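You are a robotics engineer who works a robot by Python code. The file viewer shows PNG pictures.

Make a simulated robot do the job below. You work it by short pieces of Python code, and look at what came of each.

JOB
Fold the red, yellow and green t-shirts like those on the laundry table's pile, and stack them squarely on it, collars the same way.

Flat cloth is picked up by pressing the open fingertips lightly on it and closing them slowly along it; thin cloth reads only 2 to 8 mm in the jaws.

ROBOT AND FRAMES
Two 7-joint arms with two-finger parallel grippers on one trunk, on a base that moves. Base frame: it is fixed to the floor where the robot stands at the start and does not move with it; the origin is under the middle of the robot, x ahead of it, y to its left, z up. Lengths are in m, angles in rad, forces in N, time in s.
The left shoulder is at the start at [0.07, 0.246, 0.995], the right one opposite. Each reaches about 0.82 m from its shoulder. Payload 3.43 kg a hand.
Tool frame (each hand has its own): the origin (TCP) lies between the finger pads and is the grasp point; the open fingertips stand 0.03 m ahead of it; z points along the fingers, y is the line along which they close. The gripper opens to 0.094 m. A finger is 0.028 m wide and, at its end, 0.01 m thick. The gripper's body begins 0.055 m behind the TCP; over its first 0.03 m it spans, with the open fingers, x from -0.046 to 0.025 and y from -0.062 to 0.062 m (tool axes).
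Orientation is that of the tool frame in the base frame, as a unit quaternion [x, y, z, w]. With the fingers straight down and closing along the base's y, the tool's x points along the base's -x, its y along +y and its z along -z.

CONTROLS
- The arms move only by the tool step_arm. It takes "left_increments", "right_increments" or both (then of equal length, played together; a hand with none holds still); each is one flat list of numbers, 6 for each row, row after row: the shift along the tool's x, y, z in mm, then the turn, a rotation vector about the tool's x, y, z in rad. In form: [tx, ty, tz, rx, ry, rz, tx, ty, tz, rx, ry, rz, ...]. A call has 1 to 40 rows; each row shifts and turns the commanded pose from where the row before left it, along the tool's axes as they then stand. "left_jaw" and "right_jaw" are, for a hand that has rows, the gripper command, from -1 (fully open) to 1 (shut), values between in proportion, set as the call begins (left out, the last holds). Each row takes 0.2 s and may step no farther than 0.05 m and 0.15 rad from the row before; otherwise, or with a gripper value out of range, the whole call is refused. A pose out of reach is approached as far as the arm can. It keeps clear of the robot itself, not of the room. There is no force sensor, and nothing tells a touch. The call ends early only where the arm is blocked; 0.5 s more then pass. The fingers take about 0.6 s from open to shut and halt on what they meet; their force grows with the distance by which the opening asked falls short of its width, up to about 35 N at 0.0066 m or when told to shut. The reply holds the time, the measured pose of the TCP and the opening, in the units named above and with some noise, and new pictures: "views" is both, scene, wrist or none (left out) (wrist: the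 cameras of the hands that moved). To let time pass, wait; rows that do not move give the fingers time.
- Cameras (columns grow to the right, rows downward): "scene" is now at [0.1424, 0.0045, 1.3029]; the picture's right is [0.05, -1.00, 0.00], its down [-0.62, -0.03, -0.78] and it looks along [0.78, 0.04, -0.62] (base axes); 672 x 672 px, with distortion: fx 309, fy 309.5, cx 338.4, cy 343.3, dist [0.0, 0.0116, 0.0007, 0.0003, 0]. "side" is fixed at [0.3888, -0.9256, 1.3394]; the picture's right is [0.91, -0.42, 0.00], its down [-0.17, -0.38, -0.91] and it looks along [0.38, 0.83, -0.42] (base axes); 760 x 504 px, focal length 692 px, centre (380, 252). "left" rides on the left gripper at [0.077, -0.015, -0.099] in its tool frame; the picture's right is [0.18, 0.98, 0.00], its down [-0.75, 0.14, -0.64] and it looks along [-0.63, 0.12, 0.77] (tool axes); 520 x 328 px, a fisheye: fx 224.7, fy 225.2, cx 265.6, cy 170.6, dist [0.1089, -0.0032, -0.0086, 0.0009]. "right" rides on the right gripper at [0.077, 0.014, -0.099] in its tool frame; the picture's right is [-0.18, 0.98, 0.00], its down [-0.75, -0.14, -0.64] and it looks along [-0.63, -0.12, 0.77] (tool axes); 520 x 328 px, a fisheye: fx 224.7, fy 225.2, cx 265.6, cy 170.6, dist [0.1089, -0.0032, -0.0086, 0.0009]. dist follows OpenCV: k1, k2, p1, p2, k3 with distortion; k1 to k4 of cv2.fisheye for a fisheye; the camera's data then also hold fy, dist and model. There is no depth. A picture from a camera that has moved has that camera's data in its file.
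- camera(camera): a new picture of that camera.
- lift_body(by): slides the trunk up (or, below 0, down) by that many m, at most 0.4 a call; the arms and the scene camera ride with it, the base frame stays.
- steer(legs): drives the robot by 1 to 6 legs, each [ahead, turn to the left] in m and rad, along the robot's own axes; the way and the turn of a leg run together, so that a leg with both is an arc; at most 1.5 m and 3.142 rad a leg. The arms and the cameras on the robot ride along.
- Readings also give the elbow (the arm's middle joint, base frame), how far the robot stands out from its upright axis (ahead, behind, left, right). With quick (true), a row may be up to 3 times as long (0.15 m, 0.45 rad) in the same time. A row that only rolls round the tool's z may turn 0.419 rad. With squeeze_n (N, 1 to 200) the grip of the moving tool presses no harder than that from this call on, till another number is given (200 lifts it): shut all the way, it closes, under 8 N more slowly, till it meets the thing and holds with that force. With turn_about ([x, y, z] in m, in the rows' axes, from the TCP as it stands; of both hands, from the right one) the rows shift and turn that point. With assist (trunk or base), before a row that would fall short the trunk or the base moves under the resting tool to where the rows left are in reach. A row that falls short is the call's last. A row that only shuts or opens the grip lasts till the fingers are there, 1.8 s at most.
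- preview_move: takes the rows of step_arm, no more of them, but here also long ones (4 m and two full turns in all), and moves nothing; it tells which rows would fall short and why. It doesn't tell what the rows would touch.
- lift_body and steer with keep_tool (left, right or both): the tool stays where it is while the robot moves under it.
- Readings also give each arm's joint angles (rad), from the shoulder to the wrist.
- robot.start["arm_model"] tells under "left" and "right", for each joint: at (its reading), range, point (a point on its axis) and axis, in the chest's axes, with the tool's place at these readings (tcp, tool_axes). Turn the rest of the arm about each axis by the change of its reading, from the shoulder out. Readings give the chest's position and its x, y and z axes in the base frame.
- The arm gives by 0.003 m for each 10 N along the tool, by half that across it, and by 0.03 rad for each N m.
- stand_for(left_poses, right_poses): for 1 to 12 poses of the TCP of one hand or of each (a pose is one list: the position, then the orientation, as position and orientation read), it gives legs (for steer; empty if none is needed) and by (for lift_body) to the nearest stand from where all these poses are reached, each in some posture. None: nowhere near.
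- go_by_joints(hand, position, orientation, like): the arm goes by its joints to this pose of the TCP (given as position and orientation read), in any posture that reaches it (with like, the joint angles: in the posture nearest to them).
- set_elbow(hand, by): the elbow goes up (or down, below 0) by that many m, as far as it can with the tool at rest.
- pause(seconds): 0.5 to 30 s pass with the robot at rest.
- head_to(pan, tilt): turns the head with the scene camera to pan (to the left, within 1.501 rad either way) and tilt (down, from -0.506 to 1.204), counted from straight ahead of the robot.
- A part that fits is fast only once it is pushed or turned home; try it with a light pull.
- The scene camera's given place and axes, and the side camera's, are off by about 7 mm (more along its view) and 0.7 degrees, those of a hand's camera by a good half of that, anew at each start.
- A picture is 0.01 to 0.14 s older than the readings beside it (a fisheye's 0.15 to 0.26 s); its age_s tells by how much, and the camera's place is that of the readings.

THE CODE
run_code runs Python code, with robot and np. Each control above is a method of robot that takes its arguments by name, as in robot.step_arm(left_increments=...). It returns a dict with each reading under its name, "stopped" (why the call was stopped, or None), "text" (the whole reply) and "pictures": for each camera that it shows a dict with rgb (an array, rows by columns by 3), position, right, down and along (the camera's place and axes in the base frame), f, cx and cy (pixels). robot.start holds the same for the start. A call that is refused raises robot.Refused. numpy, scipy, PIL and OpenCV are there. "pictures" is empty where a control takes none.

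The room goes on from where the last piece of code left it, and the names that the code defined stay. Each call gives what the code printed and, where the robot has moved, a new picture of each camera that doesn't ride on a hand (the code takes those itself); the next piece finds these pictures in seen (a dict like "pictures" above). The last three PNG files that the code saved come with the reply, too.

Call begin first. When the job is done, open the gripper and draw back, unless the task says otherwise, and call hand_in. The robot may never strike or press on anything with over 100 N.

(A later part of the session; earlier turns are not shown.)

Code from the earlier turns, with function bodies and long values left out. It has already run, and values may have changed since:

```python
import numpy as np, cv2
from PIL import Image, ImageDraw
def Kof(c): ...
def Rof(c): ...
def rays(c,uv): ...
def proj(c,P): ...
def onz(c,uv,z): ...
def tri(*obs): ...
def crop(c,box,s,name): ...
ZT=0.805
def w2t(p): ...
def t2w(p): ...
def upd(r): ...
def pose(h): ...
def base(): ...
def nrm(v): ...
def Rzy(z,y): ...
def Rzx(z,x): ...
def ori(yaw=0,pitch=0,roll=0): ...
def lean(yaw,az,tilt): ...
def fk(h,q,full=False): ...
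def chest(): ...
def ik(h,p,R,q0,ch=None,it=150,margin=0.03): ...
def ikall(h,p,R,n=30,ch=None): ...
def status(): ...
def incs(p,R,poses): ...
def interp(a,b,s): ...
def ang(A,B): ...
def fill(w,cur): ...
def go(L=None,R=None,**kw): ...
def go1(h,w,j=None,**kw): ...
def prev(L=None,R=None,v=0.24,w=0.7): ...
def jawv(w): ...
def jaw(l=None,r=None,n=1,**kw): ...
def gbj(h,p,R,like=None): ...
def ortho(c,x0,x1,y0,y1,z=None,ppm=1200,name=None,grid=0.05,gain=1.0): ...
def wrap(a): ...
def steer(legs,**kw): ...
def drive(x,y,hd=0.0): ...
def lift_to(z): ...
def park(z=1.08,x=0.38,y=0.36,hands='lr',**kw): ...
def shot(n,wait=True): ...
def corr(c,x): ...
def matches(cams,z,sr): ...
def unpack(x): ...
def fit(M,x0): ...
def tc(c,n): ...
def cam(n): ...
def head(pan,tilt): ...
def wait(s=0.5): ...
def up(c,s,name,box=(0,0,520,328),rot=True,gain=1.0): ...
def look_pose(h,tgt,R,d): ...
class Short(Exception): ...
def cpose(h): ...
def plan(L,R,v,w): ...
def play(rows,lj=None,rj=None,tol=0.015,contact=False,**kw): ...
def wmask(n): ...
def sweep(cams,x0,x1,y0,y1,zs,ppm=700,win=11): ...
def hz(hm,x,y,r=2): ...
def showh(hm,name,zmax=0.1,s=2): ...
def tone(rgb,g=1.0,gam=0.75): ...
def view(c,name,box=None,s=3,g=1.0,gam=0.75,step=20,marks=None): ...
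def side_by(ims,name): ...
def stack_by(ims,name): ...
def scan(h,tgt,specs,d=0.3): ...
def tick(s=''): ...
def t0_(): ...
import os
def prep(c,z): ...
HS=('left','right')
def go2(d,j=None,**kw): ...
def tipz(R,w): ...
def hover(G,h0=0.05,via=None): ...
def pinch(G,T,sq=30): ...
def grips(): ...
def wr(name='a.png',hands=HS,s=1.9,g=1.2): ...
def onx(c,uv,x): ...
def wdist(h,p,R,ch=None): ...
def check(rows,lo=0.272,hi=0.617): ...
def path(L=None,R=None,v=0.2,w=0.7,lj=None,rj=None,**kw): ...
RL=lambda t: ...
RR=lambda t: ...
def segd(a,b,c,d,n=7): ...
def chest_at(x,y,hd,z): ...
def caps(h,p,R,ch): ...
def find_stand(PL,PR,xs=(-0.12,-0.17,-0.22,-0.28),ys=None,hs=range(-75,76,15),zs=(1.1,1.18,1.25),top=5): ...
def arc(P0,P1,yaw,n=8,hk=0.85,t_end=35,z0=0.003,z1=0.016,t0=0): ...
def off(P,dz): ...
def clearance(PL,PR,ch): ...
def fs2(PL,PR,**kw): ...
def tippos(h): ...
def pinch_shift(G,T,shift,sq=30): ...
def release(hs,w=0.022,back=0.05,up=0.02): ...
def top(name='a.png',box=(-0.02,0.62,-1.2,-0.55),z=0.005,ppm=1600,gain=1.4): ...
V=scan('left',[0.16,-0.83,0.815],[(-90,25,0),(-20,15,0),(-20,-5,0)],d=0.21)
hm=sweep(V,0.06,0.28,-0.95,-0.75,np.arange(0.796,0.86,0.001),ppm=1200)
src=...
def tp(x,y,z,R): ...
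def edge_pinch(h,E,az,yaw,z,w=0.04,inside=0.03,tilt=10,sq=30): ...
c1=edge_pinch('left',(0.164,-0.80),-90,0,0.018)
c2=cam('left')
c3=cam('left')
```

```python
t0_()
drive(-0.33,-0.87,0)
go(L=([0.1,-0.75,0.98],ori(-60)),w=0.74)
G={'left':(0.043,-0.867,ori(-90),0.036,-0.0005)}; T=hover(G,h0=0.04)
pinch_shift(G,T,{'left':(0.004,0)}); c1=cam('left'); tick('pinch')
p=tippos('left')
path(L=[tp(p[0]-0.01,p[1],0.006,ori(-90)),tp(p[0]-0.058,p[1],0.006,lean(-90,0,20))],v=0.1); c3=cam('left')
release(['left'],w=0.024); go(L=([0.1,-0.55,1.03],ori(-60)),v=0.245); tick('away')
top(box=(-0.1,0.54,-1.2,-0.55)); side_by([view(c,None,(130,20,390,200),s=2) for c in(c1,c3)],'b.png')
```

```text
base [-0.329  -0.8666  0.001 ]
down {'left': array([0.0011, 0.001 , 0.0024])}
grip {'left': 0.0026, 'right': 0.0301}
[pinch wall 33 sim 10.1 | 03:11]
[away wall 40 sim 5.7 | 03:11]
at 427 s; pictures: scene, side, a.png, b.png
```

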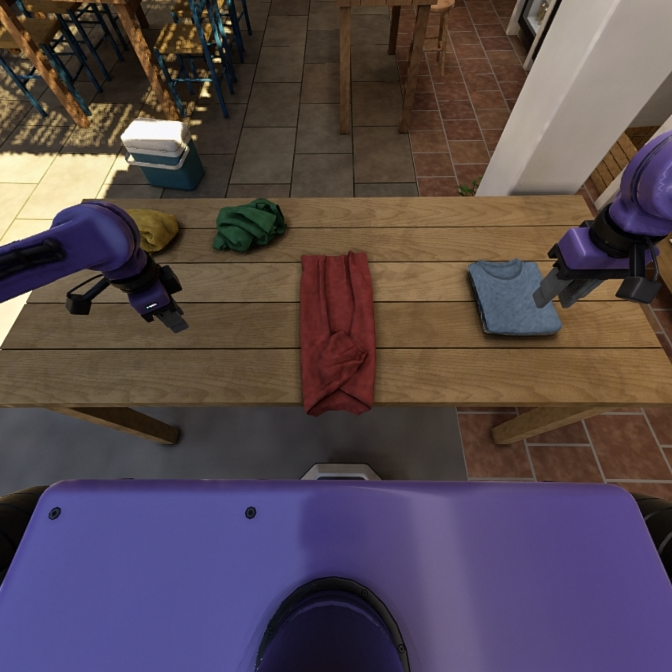

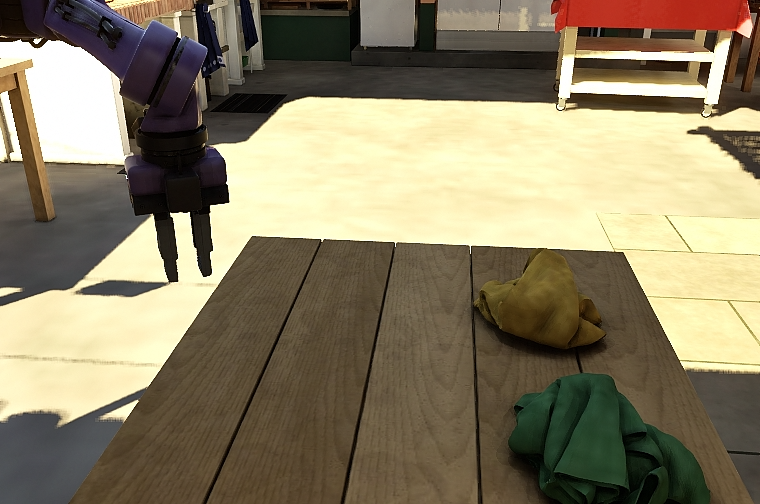

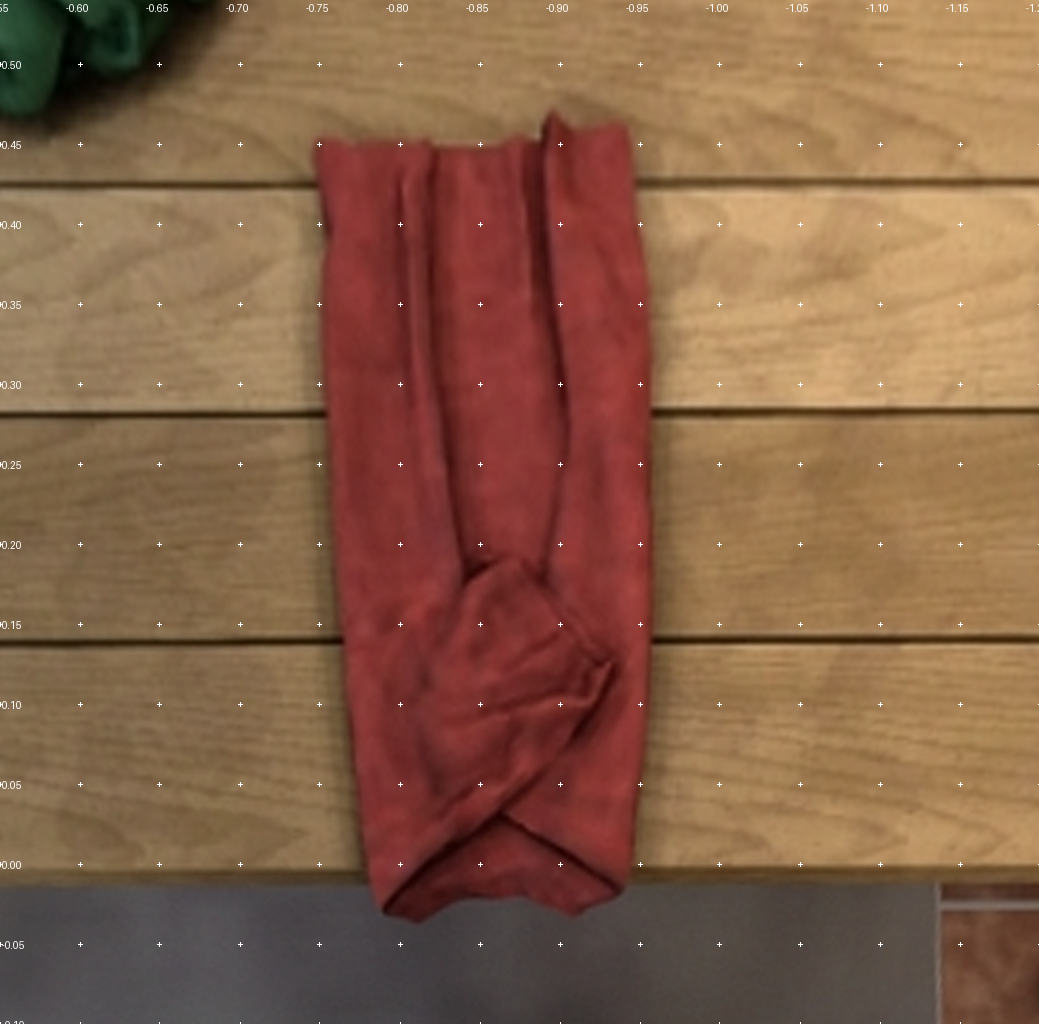

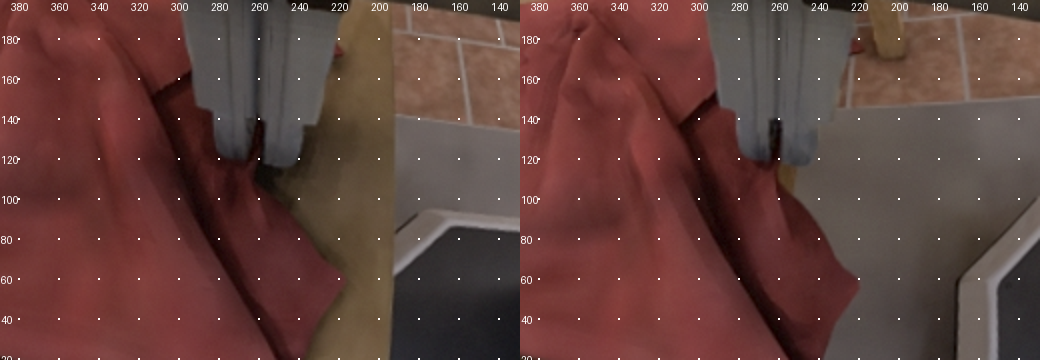

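```python
t0_()
Rl=lean(0,-90,22); Rr=lean(0,90,22)
go(L=([0.10,-0.70,0.97],ori(-10)),R=([0.10,-1.03,0.97],ori(0)),lj=1,rj=1,w=0.74)
pl=np.array([0.022,-0.803]); pr=np.array([0.034,-0.925])
go(L=tp(*pl,0.05,Rl),R=tp(*pr,0.05,Rr)); go(L=tp(*pl,0.04,Rl),R=tp(*pr,0.04,Rr)); status()
go(L=tp(*pl,0.0095,Rl),R=tp(*pr,0.0095,Rr),v=0.1,contact=True); print(tippos('left'),tippos('right'))
go(L=tp(*(pl+[-0.003,0.026]),0.0085,Rl),R=tp(*(pr+[-0.002,-0.022]),0.0085,Rr),v=0.05,contact=True)
C={h:cam(h) for h in HS}
go(L=tp(*(pl+[0,0.026]),0.05,Rl),R=tp(*(pr+[0,-0.022]),0.05,Rr),v=0.15)
go(L=([0.12,-0.6,1.0],ori(0)),R=([0.12,-1.13,1.0],ori(0)),v=0.24); tick()
top(box=(-0.1,0.54,-1.2,-0.55)); side_by([view(C[h],None,(130,20,390,200),s=2) for h in HS],'b.png')
```

```text
L [ 0.0223 -0.7906  0.8681] z [ 0.   -0.38 -0.93] y [-0.    0.93 -0.38] grip 0.0 q [ 1.41  0.79  1.05  2.1  -1.74 -0.83  1.62] elb [-0.04 -0.43  1.21]
R [ 0.0328 -0.9374  0.8686] z [-0.    0.38 -0.93] y [0.   0.93 0.38] grip 0.0 q [ 1.19  0.83  1.31  2.06 -1.71 -1.    1.58] elb [-0.06 -1.31  1.17]
base [-0.329  -0.8666  0.001 ] chest z 1.258 t 431.4
[ 0.0216 -0.8021  0.8081] [ 0.0344 -0.9246  0.8095]
[ wall 47 sim 9.9 | 03:13]
at 437 s; pictures: scene, side, a.png, b.png
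```

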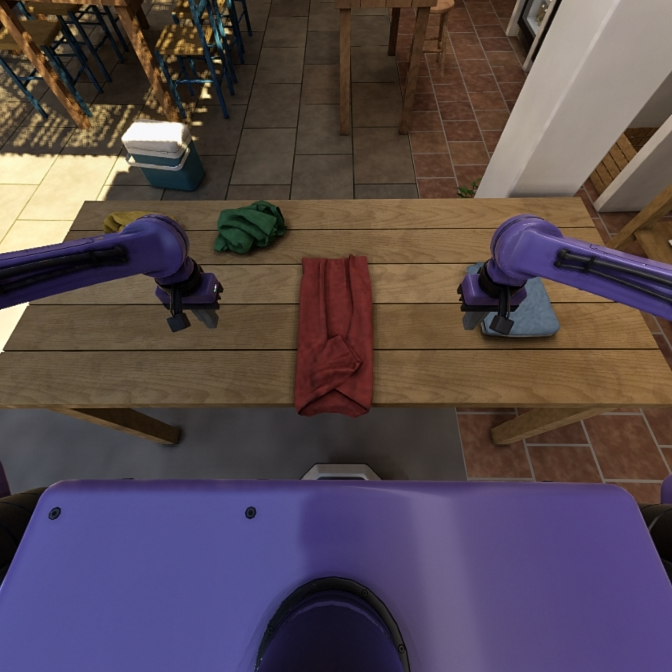

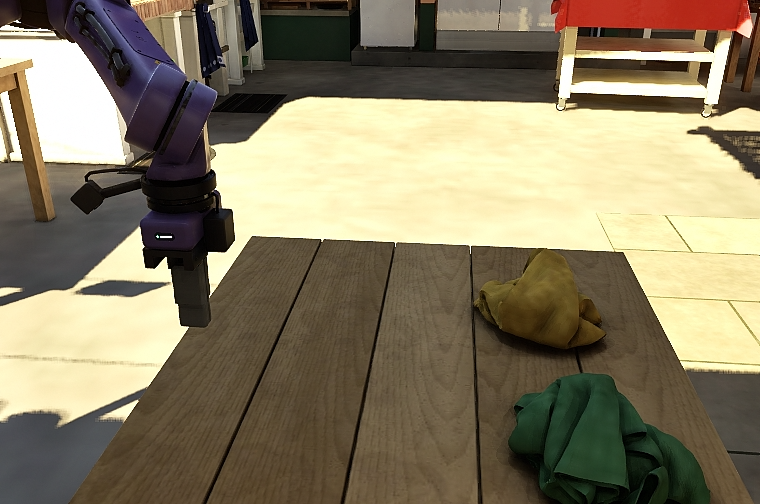

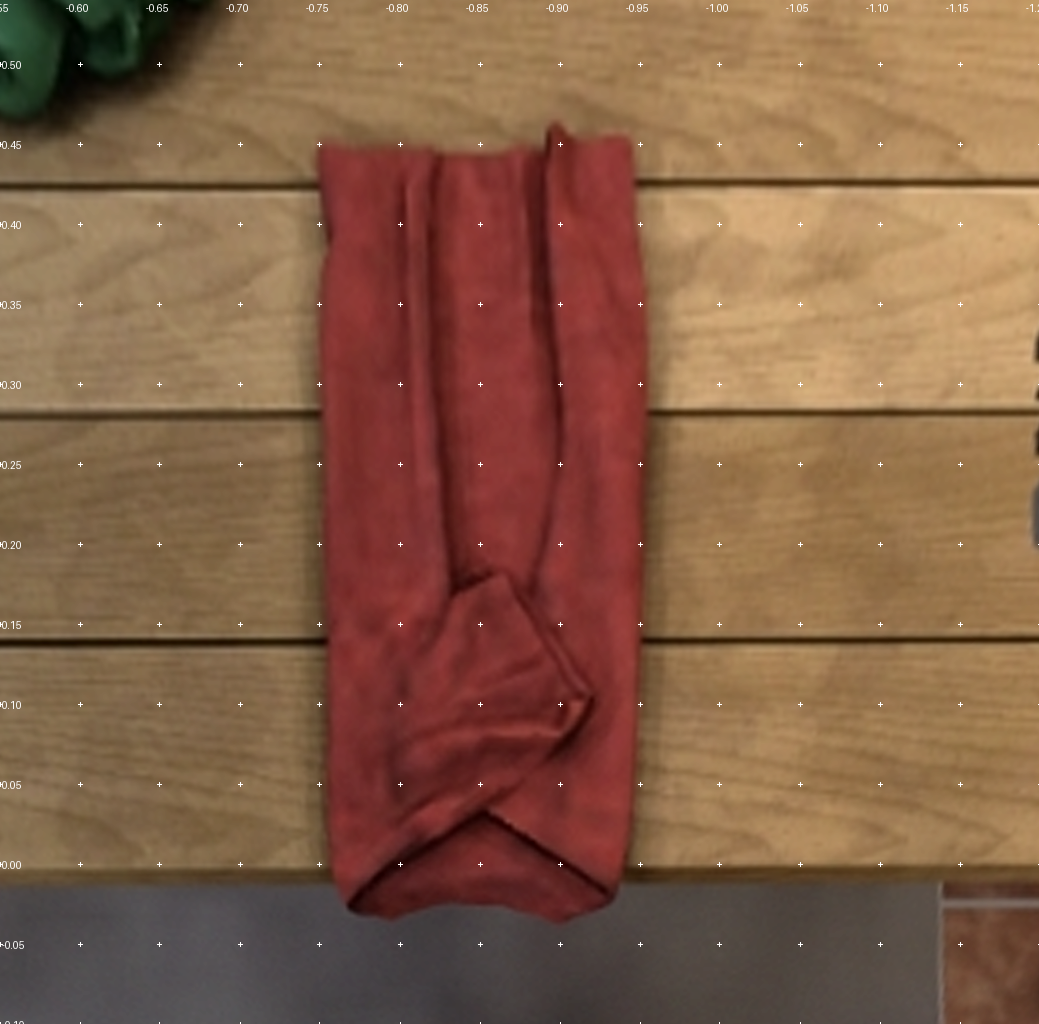

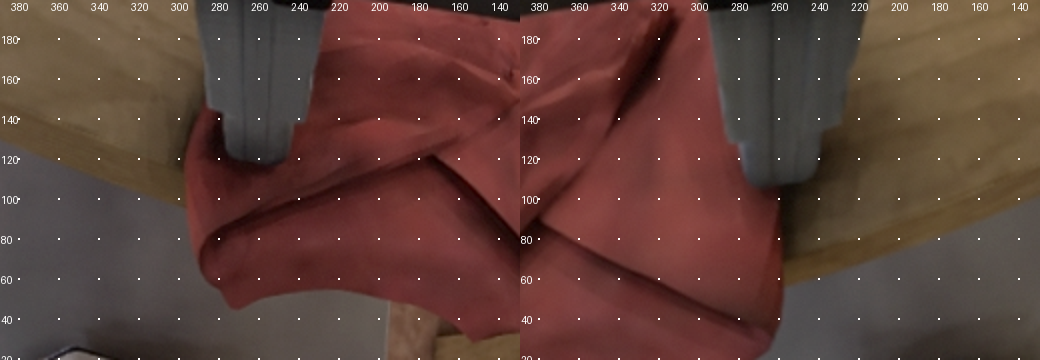

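```python
t0_()
go(L=([0.15,-0.62,1.0],ori(-60)),R=([0.15,-1.1,1.0],ori(60)),w=0.74)
drive(-0.15,-0.851,0); lift_to(1.22)
G={'left':(0.440,-0.779,ori(-90),0.048,0.001),'right':(0.444,-0.919,ori(90),0.048,0.001)}
T=hover(G,h0=0.05,via=0.95); tick(); status()
C={h:cam(h) for h in HS}
ortho(C['left'],0.36,0.52,-0.88,-0.70,z=ZT+0.008,ppm=3000,name='a.png',gain=1.5,grid=0.02)
ortho(C['right'],0.36,0.52,-1.0,-0.82,z=ZT+0.008,ppm=3000,name='b.png',gain=1.5,grid=0.02)
side_by([Image.open('a.png'),Image.open('b.png')],'a.png'); os.remove('b.png')
```

```text
base [-0.1513 -0.8538  0.005 ]
[ wall 12 sim 10.0 | 03:13]
L [ 0.4403 -0.78    0.8716] z [-0. -0. -1.] y [ 1. -0. -0.] grip 0.0484 q [ 1.47  0.23  1.23  1.07 -1.07 -1.42 -0.33] elb [ 0.21 -0.57  1.18]
R [ 0.4443 -0.9199  0.8701] z [-0. -0. -1.] y [-1. -0.  0.] grip 0.0484 q [ 1.35  0.23  1.45  1.03 -1.21 -1.57 -0.29] elb [ 0.21 -1.13  1.15]
base [-0.1513 -0.8538  0.005 ] chest z 1.2162 t 446.5
at 446 s; pictures: scene, side, a.png
```

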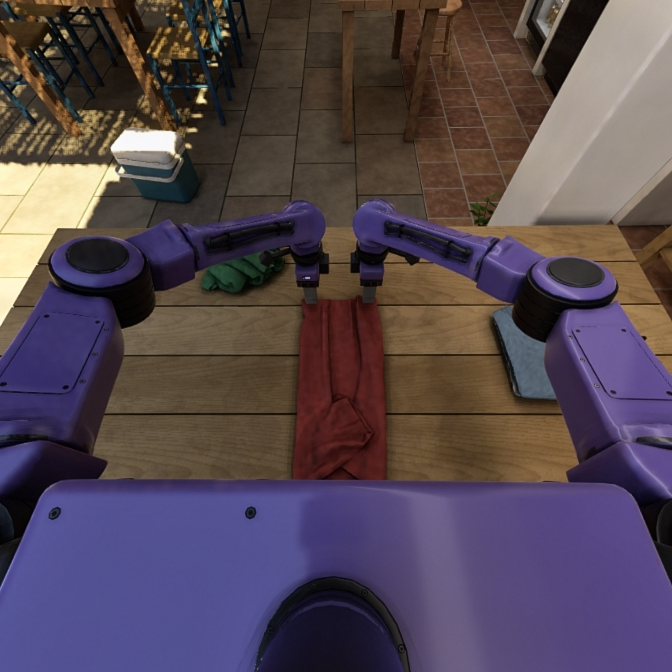

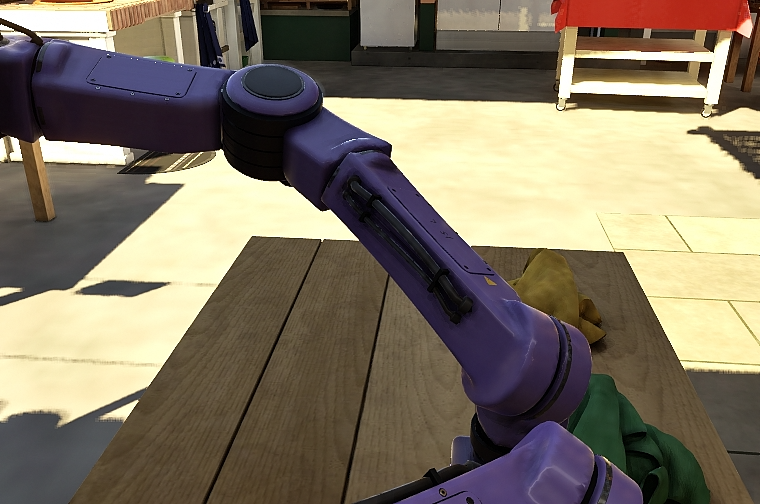

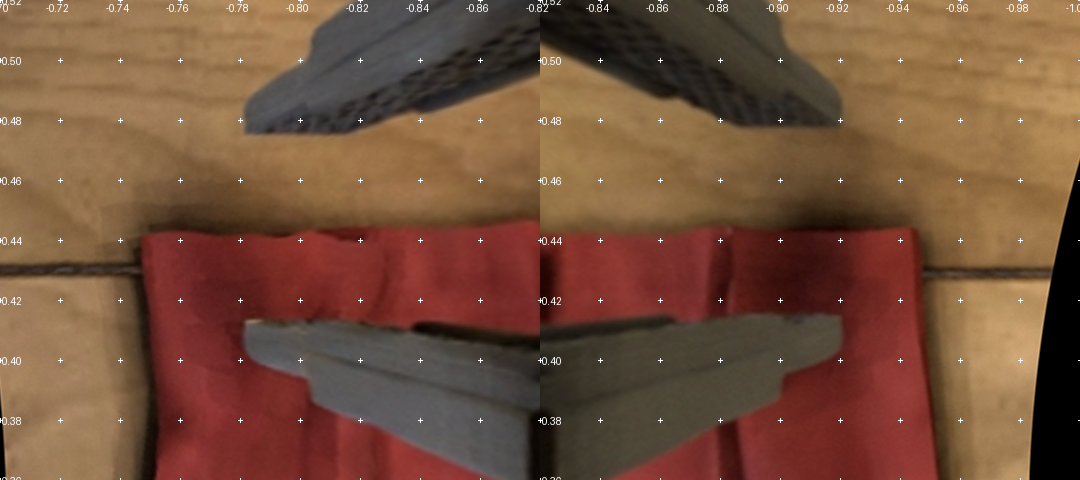

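```python
t0_()
G={'left':(0.439,-0.779,lean(-90,180,5),0.048,-0.0008),'right':(0.439,-0.919,lean(90,180,5),0.048,-0.0008)}
T=hover(G,h0=0.035)
go2({h:(T[h],G[h][2]) for h in G},v=0.1,contact=True); print({h:(pose(h)[0]-T[h]).round(4) for h in G})
rows={h:[(T[h]+np.array([-0.01,0,-0.0015])*s,G[h][2]) for s in(0.1,0.5,0.9,1,1,1)] for h in G}
play(rows,lj=1,rj=1,squeeze_n=30,contact=True); grips(); C1={h:cam(h) for h in HS}; tick('pinch')
yl,yr=-0.779,-0.919
RL=lambda t:lean(-90,0,t); RR=lambda t:lean(90,0,t)
def both(pts,**kw): return path(L=[tp(x,yl,z,RL(t)) for x,z,t in pts],R=[tp(x,yr,z,RR(t)) for x,z,t in pts],**kw)
both([(0.413,0.04,-5),(0.40,0.085,-5)],v=0.15); grips(); C2={h:cam(h) for h in HS}; tick()
stack_by([Image.fromarray(np.hstack([np.array(view(C[h],None,(130,0,390,200),s=2,g=1.3)) for h in HS])) for C in(C1,C2)],'a.png')
```

```text
{'left': array([-0.0009,  0.0008,  0.0003]), 'right': array([-0.0005, -0.001 ,  0.0011])}
grip {'left': 0.004, 'right': 0.0046}
[pinch wall 37 sim 4.4 | 03:15]
grip {'left': 0.0039, 'right': 0.0043}
[ wall 27 sim 1.7 | 03:15]
at 453 s; pictures: scene, side, a.png
```

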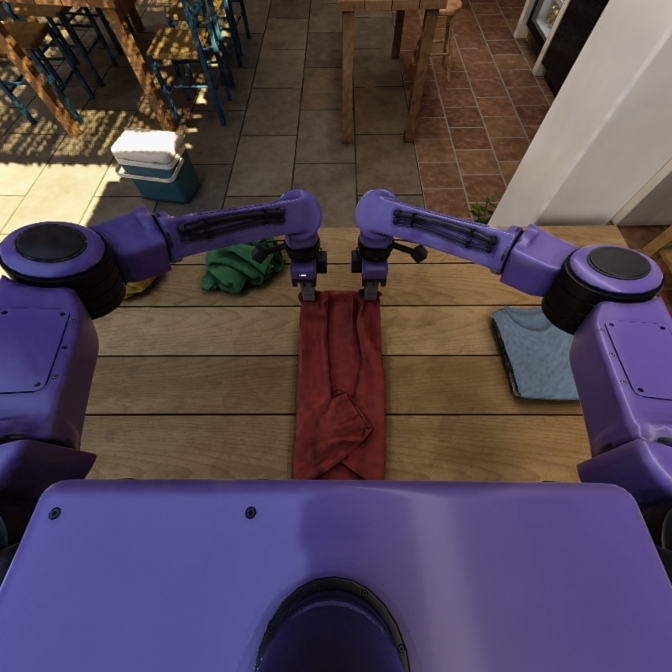

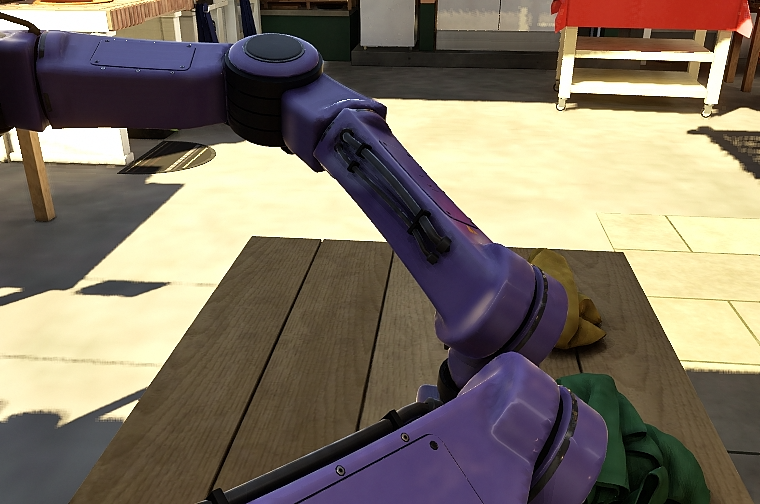

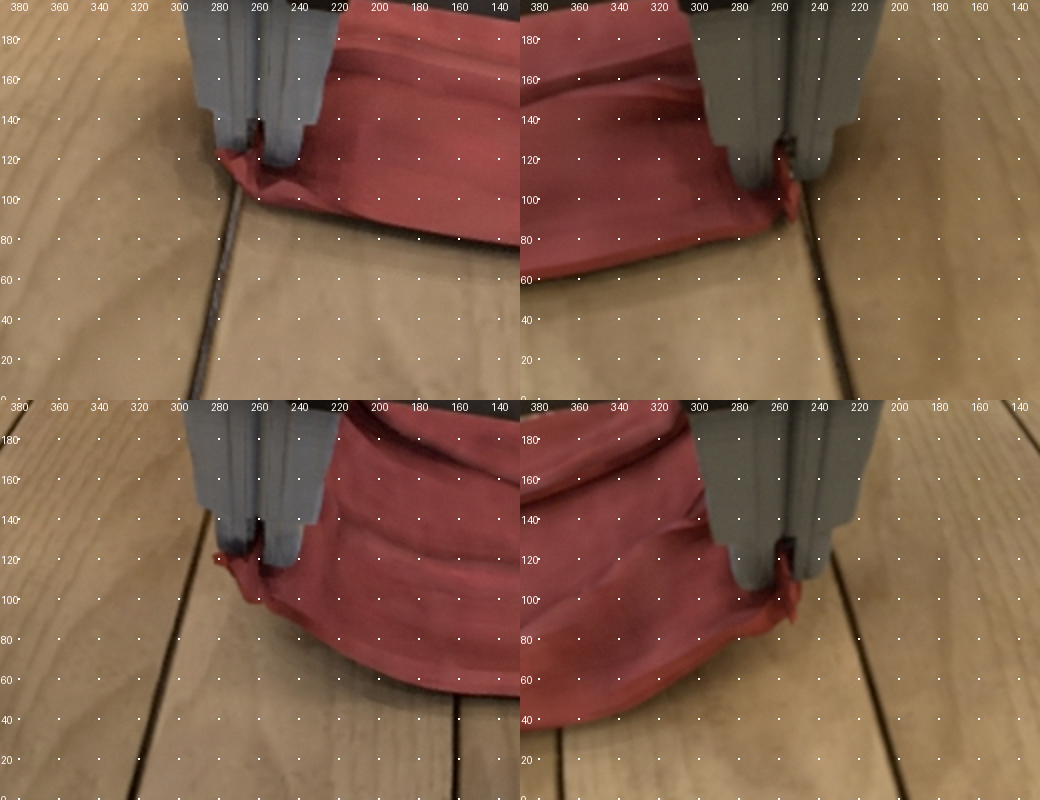

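```python
t0_()
both([(0.365,0.135,0),(0.32,0.16,5)],v=0.2)
steer([[-0.24,0]]); status(); tick('back')
cs=cam('scene')
both([(0.04,0.115,18),(0.008,0.06,28),(-0.002,0.032,33)],v=0.15); tick('down')
C={h:cam(h) for h in HS}; cs2=cam('scene')
stack_by([Image.fromarray(np.hstack([np.array(view(C[h],None,(100,0,420,200),s=2,g=1.3)) for h in HS])),Image.fromarray(np.hstack([np.array(view(c,None,(240,240,440,440),s=3,g=1.3)) for c in(cs,cs2)]))],'a.png')
```

```text
L [ 0.0818 -0.78    0.989 ] z [ 0.09  0.   -1.  ] y [ 1.   -0.    0.09] grip 0.0039 q [ 1.78  0.55  1.23  1.87 -1.11 -1.52  0.18] elb [-0.06 -0.48  1.27]
R [ 0.0802 -0.9182  0.9898] z [ 0.09 -0.   -1.  ] y [-1.    0.01 -0.09] grip 0.0043 q [ 1.58  0.57  1.44  1.87 -1.16 -1.72  0.27] elb [-0.06 -1.23  1.22]
base [-0.3824 -0.8486 -0.004 ] chest z 1.2232 t 456.2
[back wall 51 sim 3.6 | 03:16]
[down wall 48 sim 2.6 | 03:17]
at 459 s; pictures: scene, side, a.png
```

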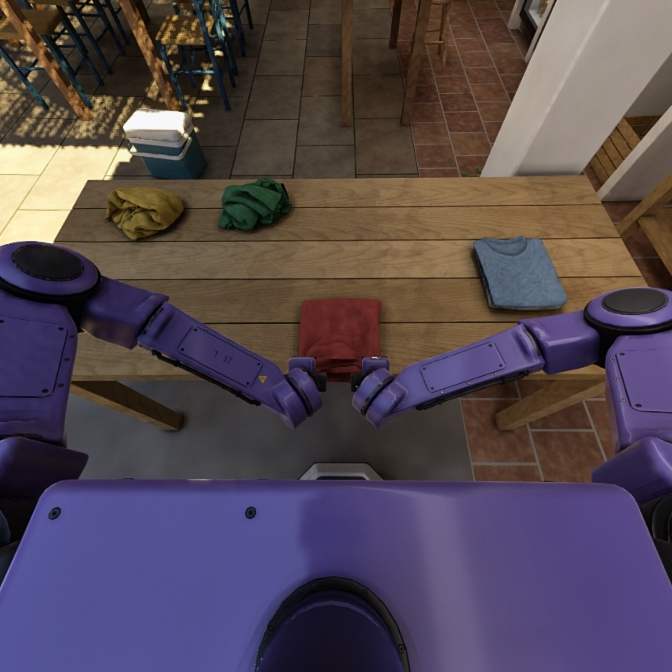

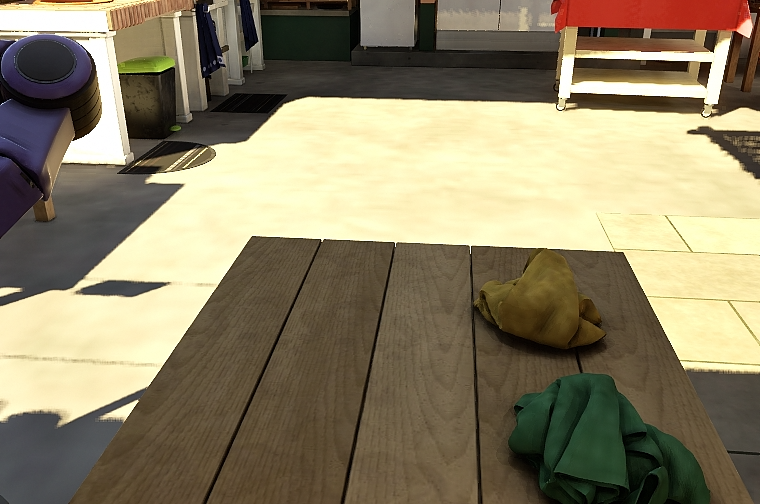

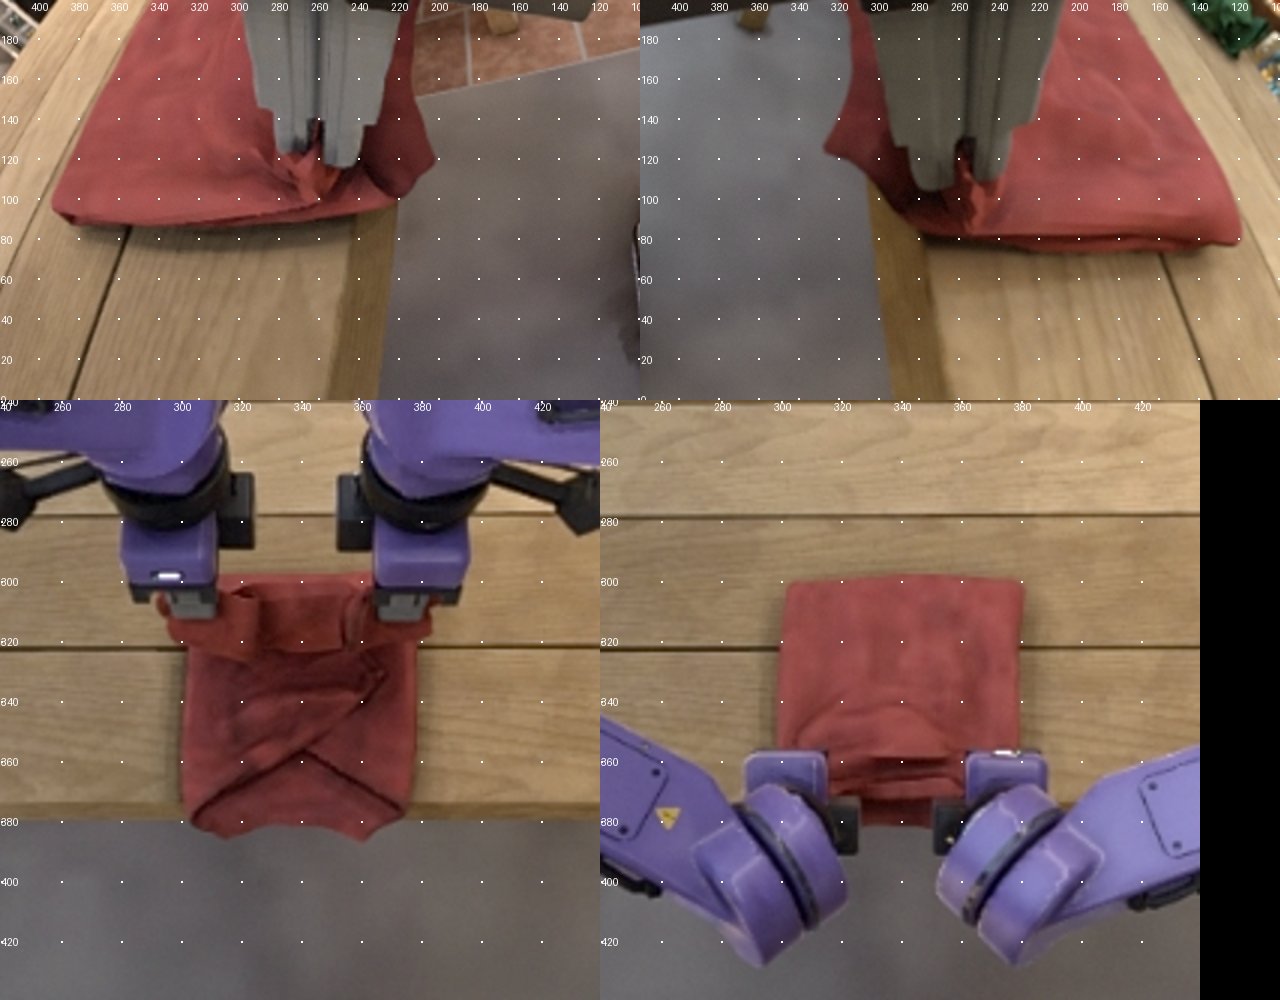

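```python
t0_()
both([(-0.004,0.028,55)],v=0.15)
release(HS,w=0.02,back=0.05,up=0.01)
go(L=([0.0,-0.62,0.97],RL(20)),R=([0.0,-1.08,0.97],RR(20)),v=0.24); tick()
c=top(box=(-0.1,0.3,-1.05,-0.65),z=0.02,ppm=2200)
```

```text
REACH left [0.269 0.246 0.237 0.243 0.262]
Traceback (most recent call last):
  File "code59", line 5, in <module>
    go(L=([0.0,-0.62,0.97],RL(20)),R=([0.0,-1.08,0.97],RR(20)),v=0.24); tick()
    ~~^^^^^^^^^^^^^^^^^^^^^^^^^^^^^^^^^^^^^^^^^^^^^^^^^^^^^^^^^^^^^^^^
Short
at 463 s; pictures: scene, side
```

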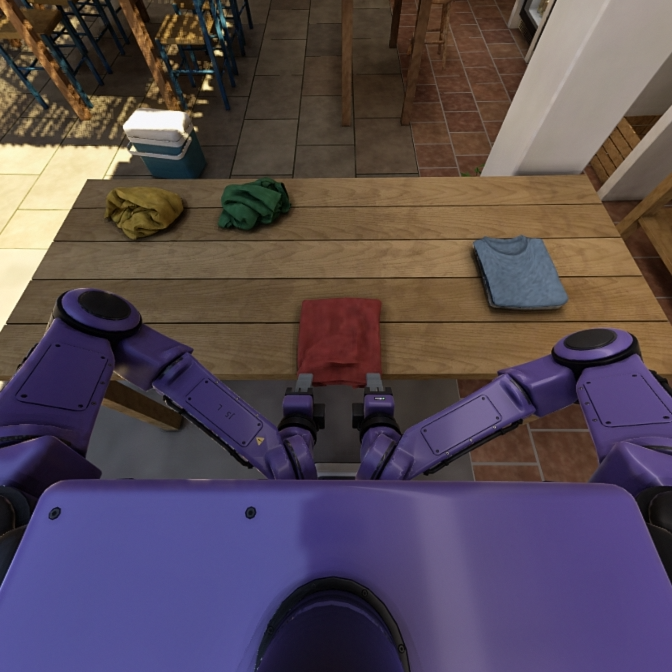

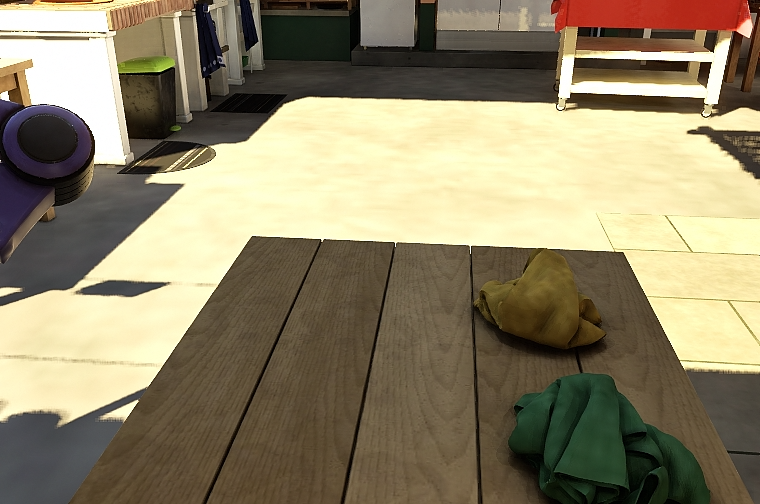

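```python
t0_()
steer([[-0.2,0]])
go(L=tp(-0.075,yl,0.015,RL(85)),R=tp(-0.075,yr,0.015,RR(85)),lj=jawv(0.07),rj=jawv(0.07),v=0.2); wait(); status()
C={h:cam(h) for h in HS}
c=top('b.png',box=(-0.1,0.3,-1.05,-0.65),z=0.02,ppm=2200)
side_by([view(C['left'],None,(130,0,400,200),s=3,g=1.3).rotate(-90,expand=True),view(C['right'],None,(130,0,400,200),s=3,g=1.3).rotate(90,expand=True)],'a.png'); tick()
```

```text
L [-0.104  -0.7772  0.8163] z [ 1.   -0.   -0.09] y [ 0.09 -0.    1.  ] grip 0.0698 q [ 1.31  0.03  0.52  1.6  -2.5  -2.16  1.79] elb [-0.24 -0.61  1.12]
R [-0.1032 -0.9193  0.8168] z [ 1.   -0.   -0.09] y [-0.09 -0.   -1.  ] grip 0.0703 q [ 1.28  0.06  0.58  1.58 -2.57 -2.14  1.72] elb [-0.24 -1.1   1.11]
base [-0.5853 -0.8522  0.003 ] chest z 1.2211 t 467.0
[ wall 13 sim 4.1 | 03:19]
at 467 s; pictures: scene, side, b.png, a.png
```

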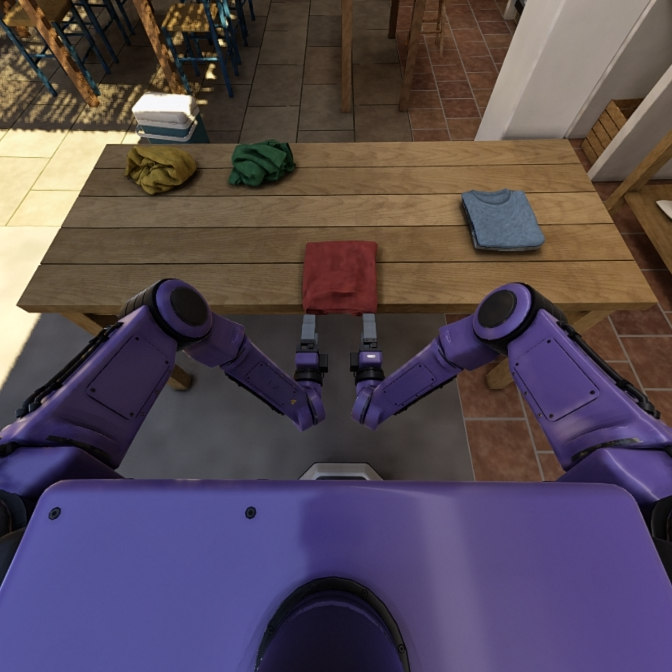

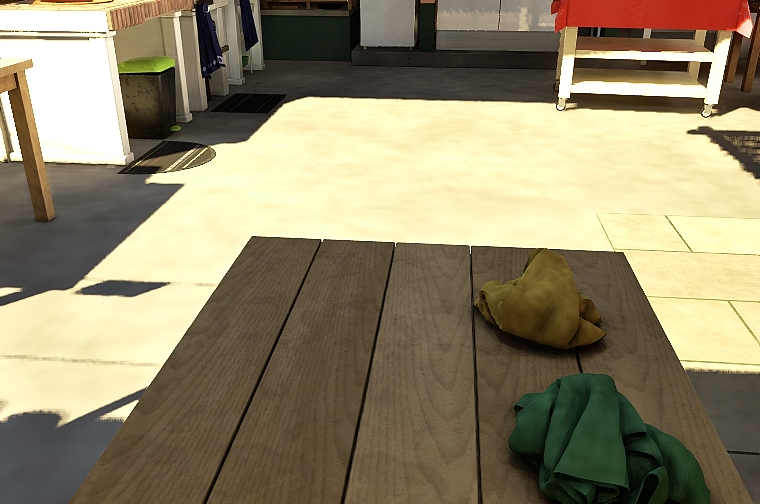

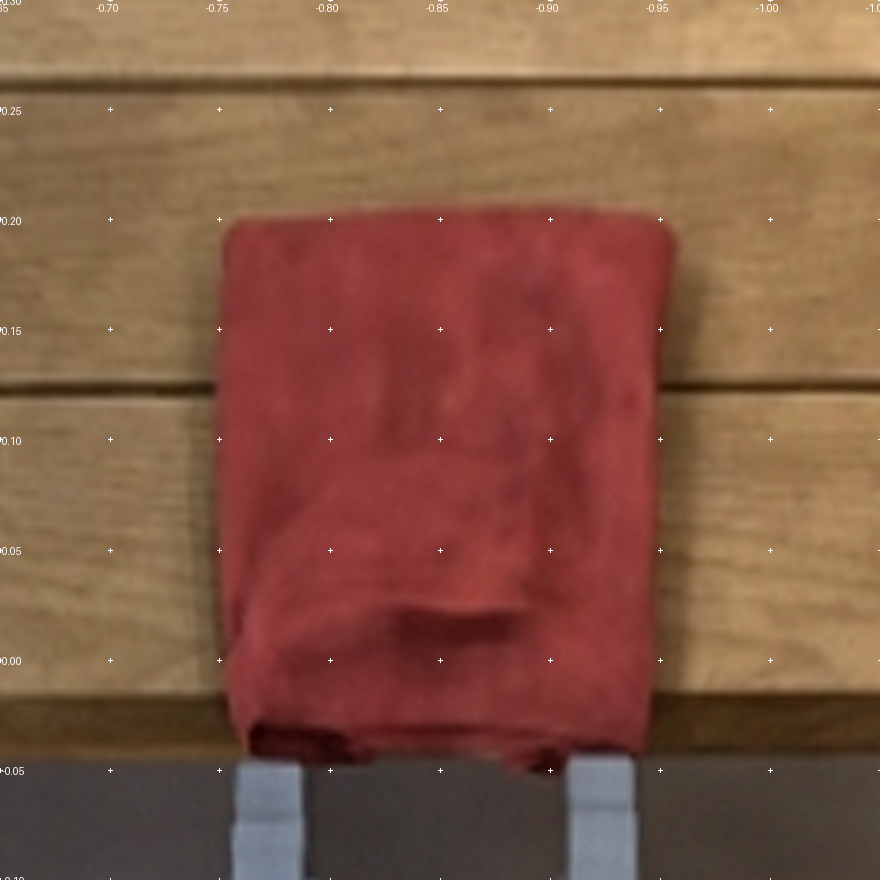

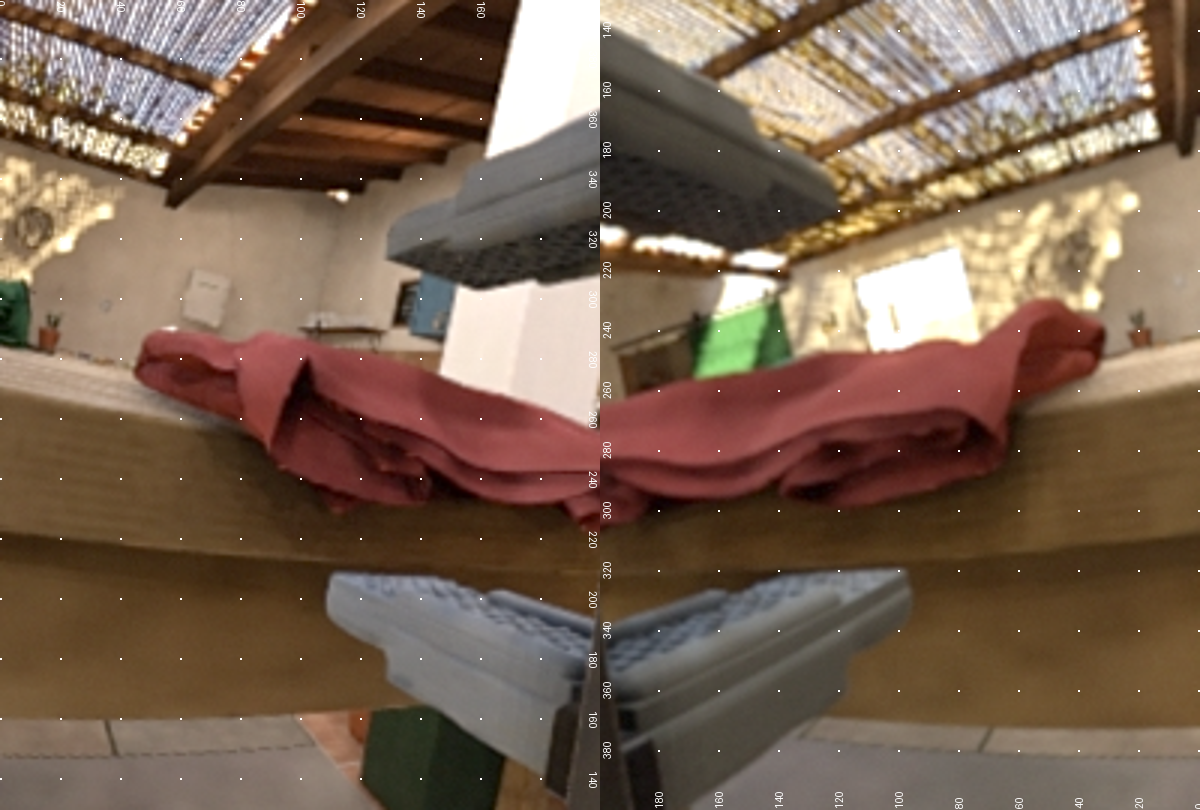

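```python
t0_()
print(proj(C['left'],[[0,-0.70,ZT],[0,-0.75,ZT],[0.005,-0.70,ZT]]))
both([(-0.07,0.008,80)],v=0.1); both([(-0.008,0.008,80)],v=0.1); C1={h:cam(h) for h in HS}
both([(-0.006,0.038,80)],v=0.06,lj=jawv(0.046),rj=jawv(0.046))
both([(0.026,0.038,80)],v=0.06); C2={h:cam(h) for h in HS}; tick()
def sv(C,s=2.2): return Image.fromarray(np.hstack([np.array(view(C['left'],None,(170,20,370,200),s=s,g=1.3,step=0).rotate(-90,expand=True)),np.array(view(C['right'],None,(160,20,360,200),s=s,g=1.3,step=0).rotate(90,expand=True))]))
stack_by([sv(C1),sv(C2)],'a.png')
```

```text
[[266.0823  10.0125]
 [255.8646  67.1006]
 [266.5572  10.0362]]
[ wall 50 sim 5.0 | 03:20]
at 472 s; pictures: scene, side, a.png
```

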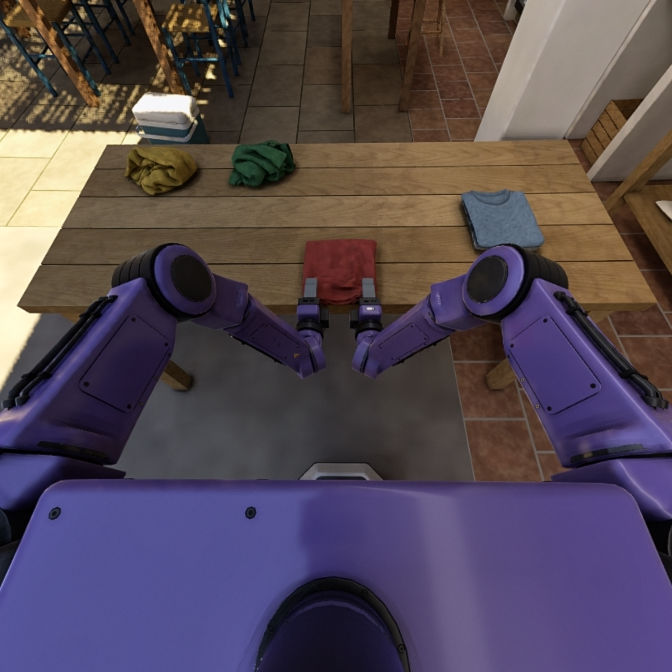

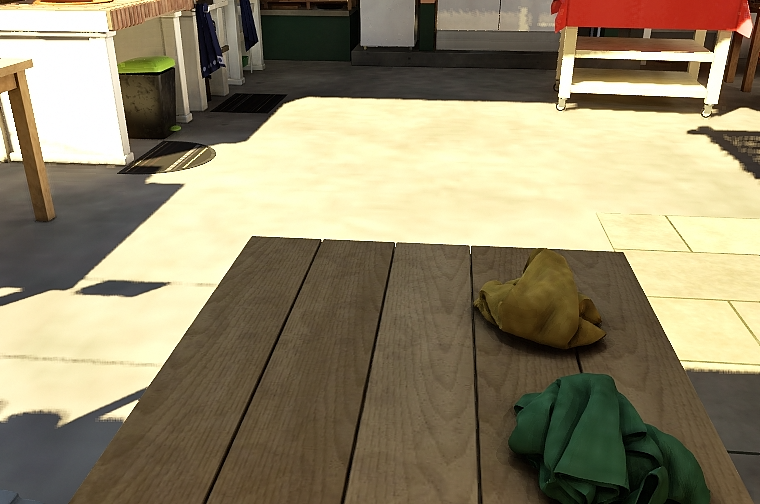

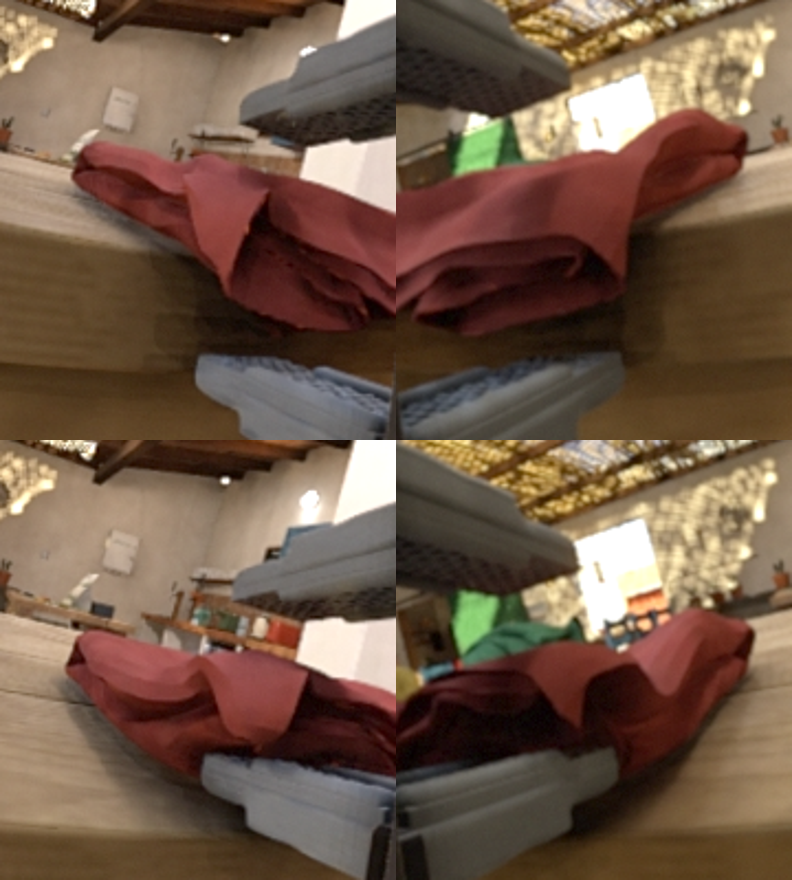

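```python
cs=tc(seen['scene'],'scene')
view(cs,'b.png',(290,230,390,330),s=8,g=1.4,marks=[tippos('left')+[0,0,-0.022],tippos('right')+[0,0,-0.022]])
C2={h:cam(h) for h in HS}
side_by([view(C2['left'],None,(190,50,320,200),s=4.5,g=2.0,step=0).rotate(-90,expand=True),view(C2['right'],None,(210,50,340,200),s=4.5,g=2.0,step=0).rotate(90,expand=True)],'a.png')
```

```text
at 472 s; pictures: b.png, a.png
```

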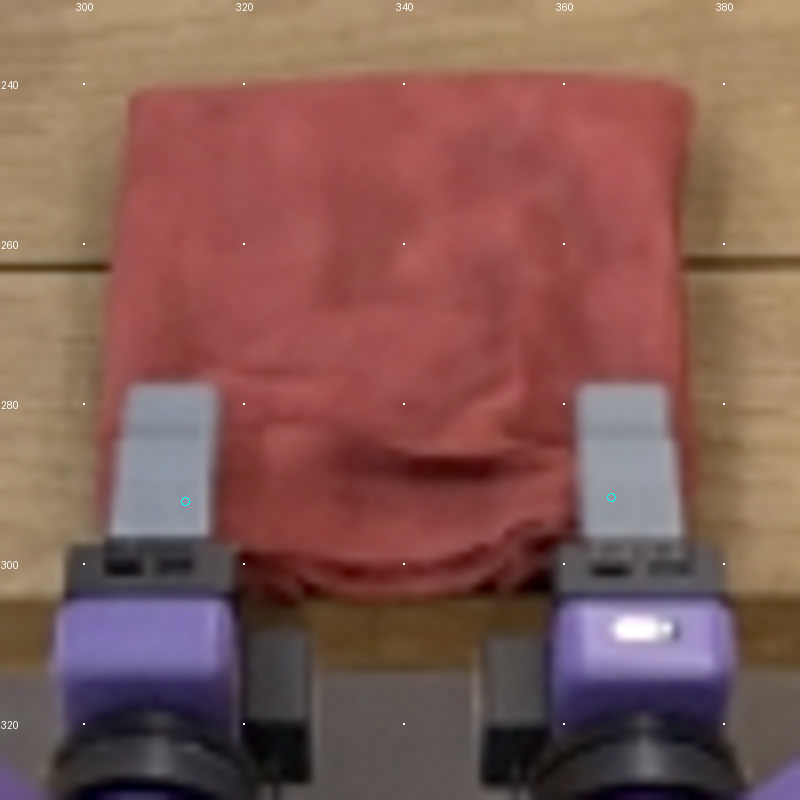

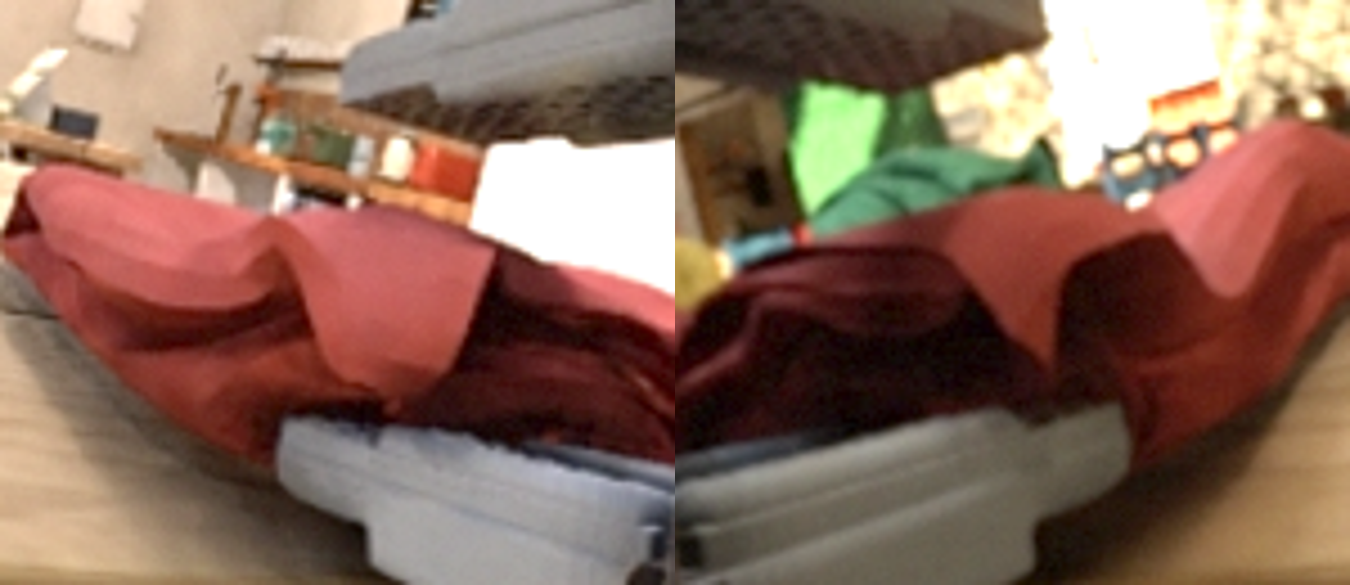

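```python
t0_()
both([(-0.004,0.038,80)],v=0.06); C1={h:cam(h) for h in HS}
rows={'left':[tp(-0.006,yl,z,RL(80)) for z in(0.036,0.028,0.02,0.018,0.018,0.018)],'right':[tp(-0.006,yr,z,RR(80)) for z in(0.036,0.028,0.02,0.018,0.018,0.018)]}
play(rows,lj=1,rj=1,squeeze_n=30); grips(); C2={h:cam(h) for h in HS}
both([(-0.04,0.010,80)],v=0.06); C3={h:cam(h) for h in HS}; tick()
stack_by([sv(C1),sv(C2),sv(C3)],'a.png')
```

```text
grip {'left': 0.0057, 'right': 0.0043}
[ wall 70 sim 4.3 | 03:22]
at 476 s; pictures: scene, side, a.png
```

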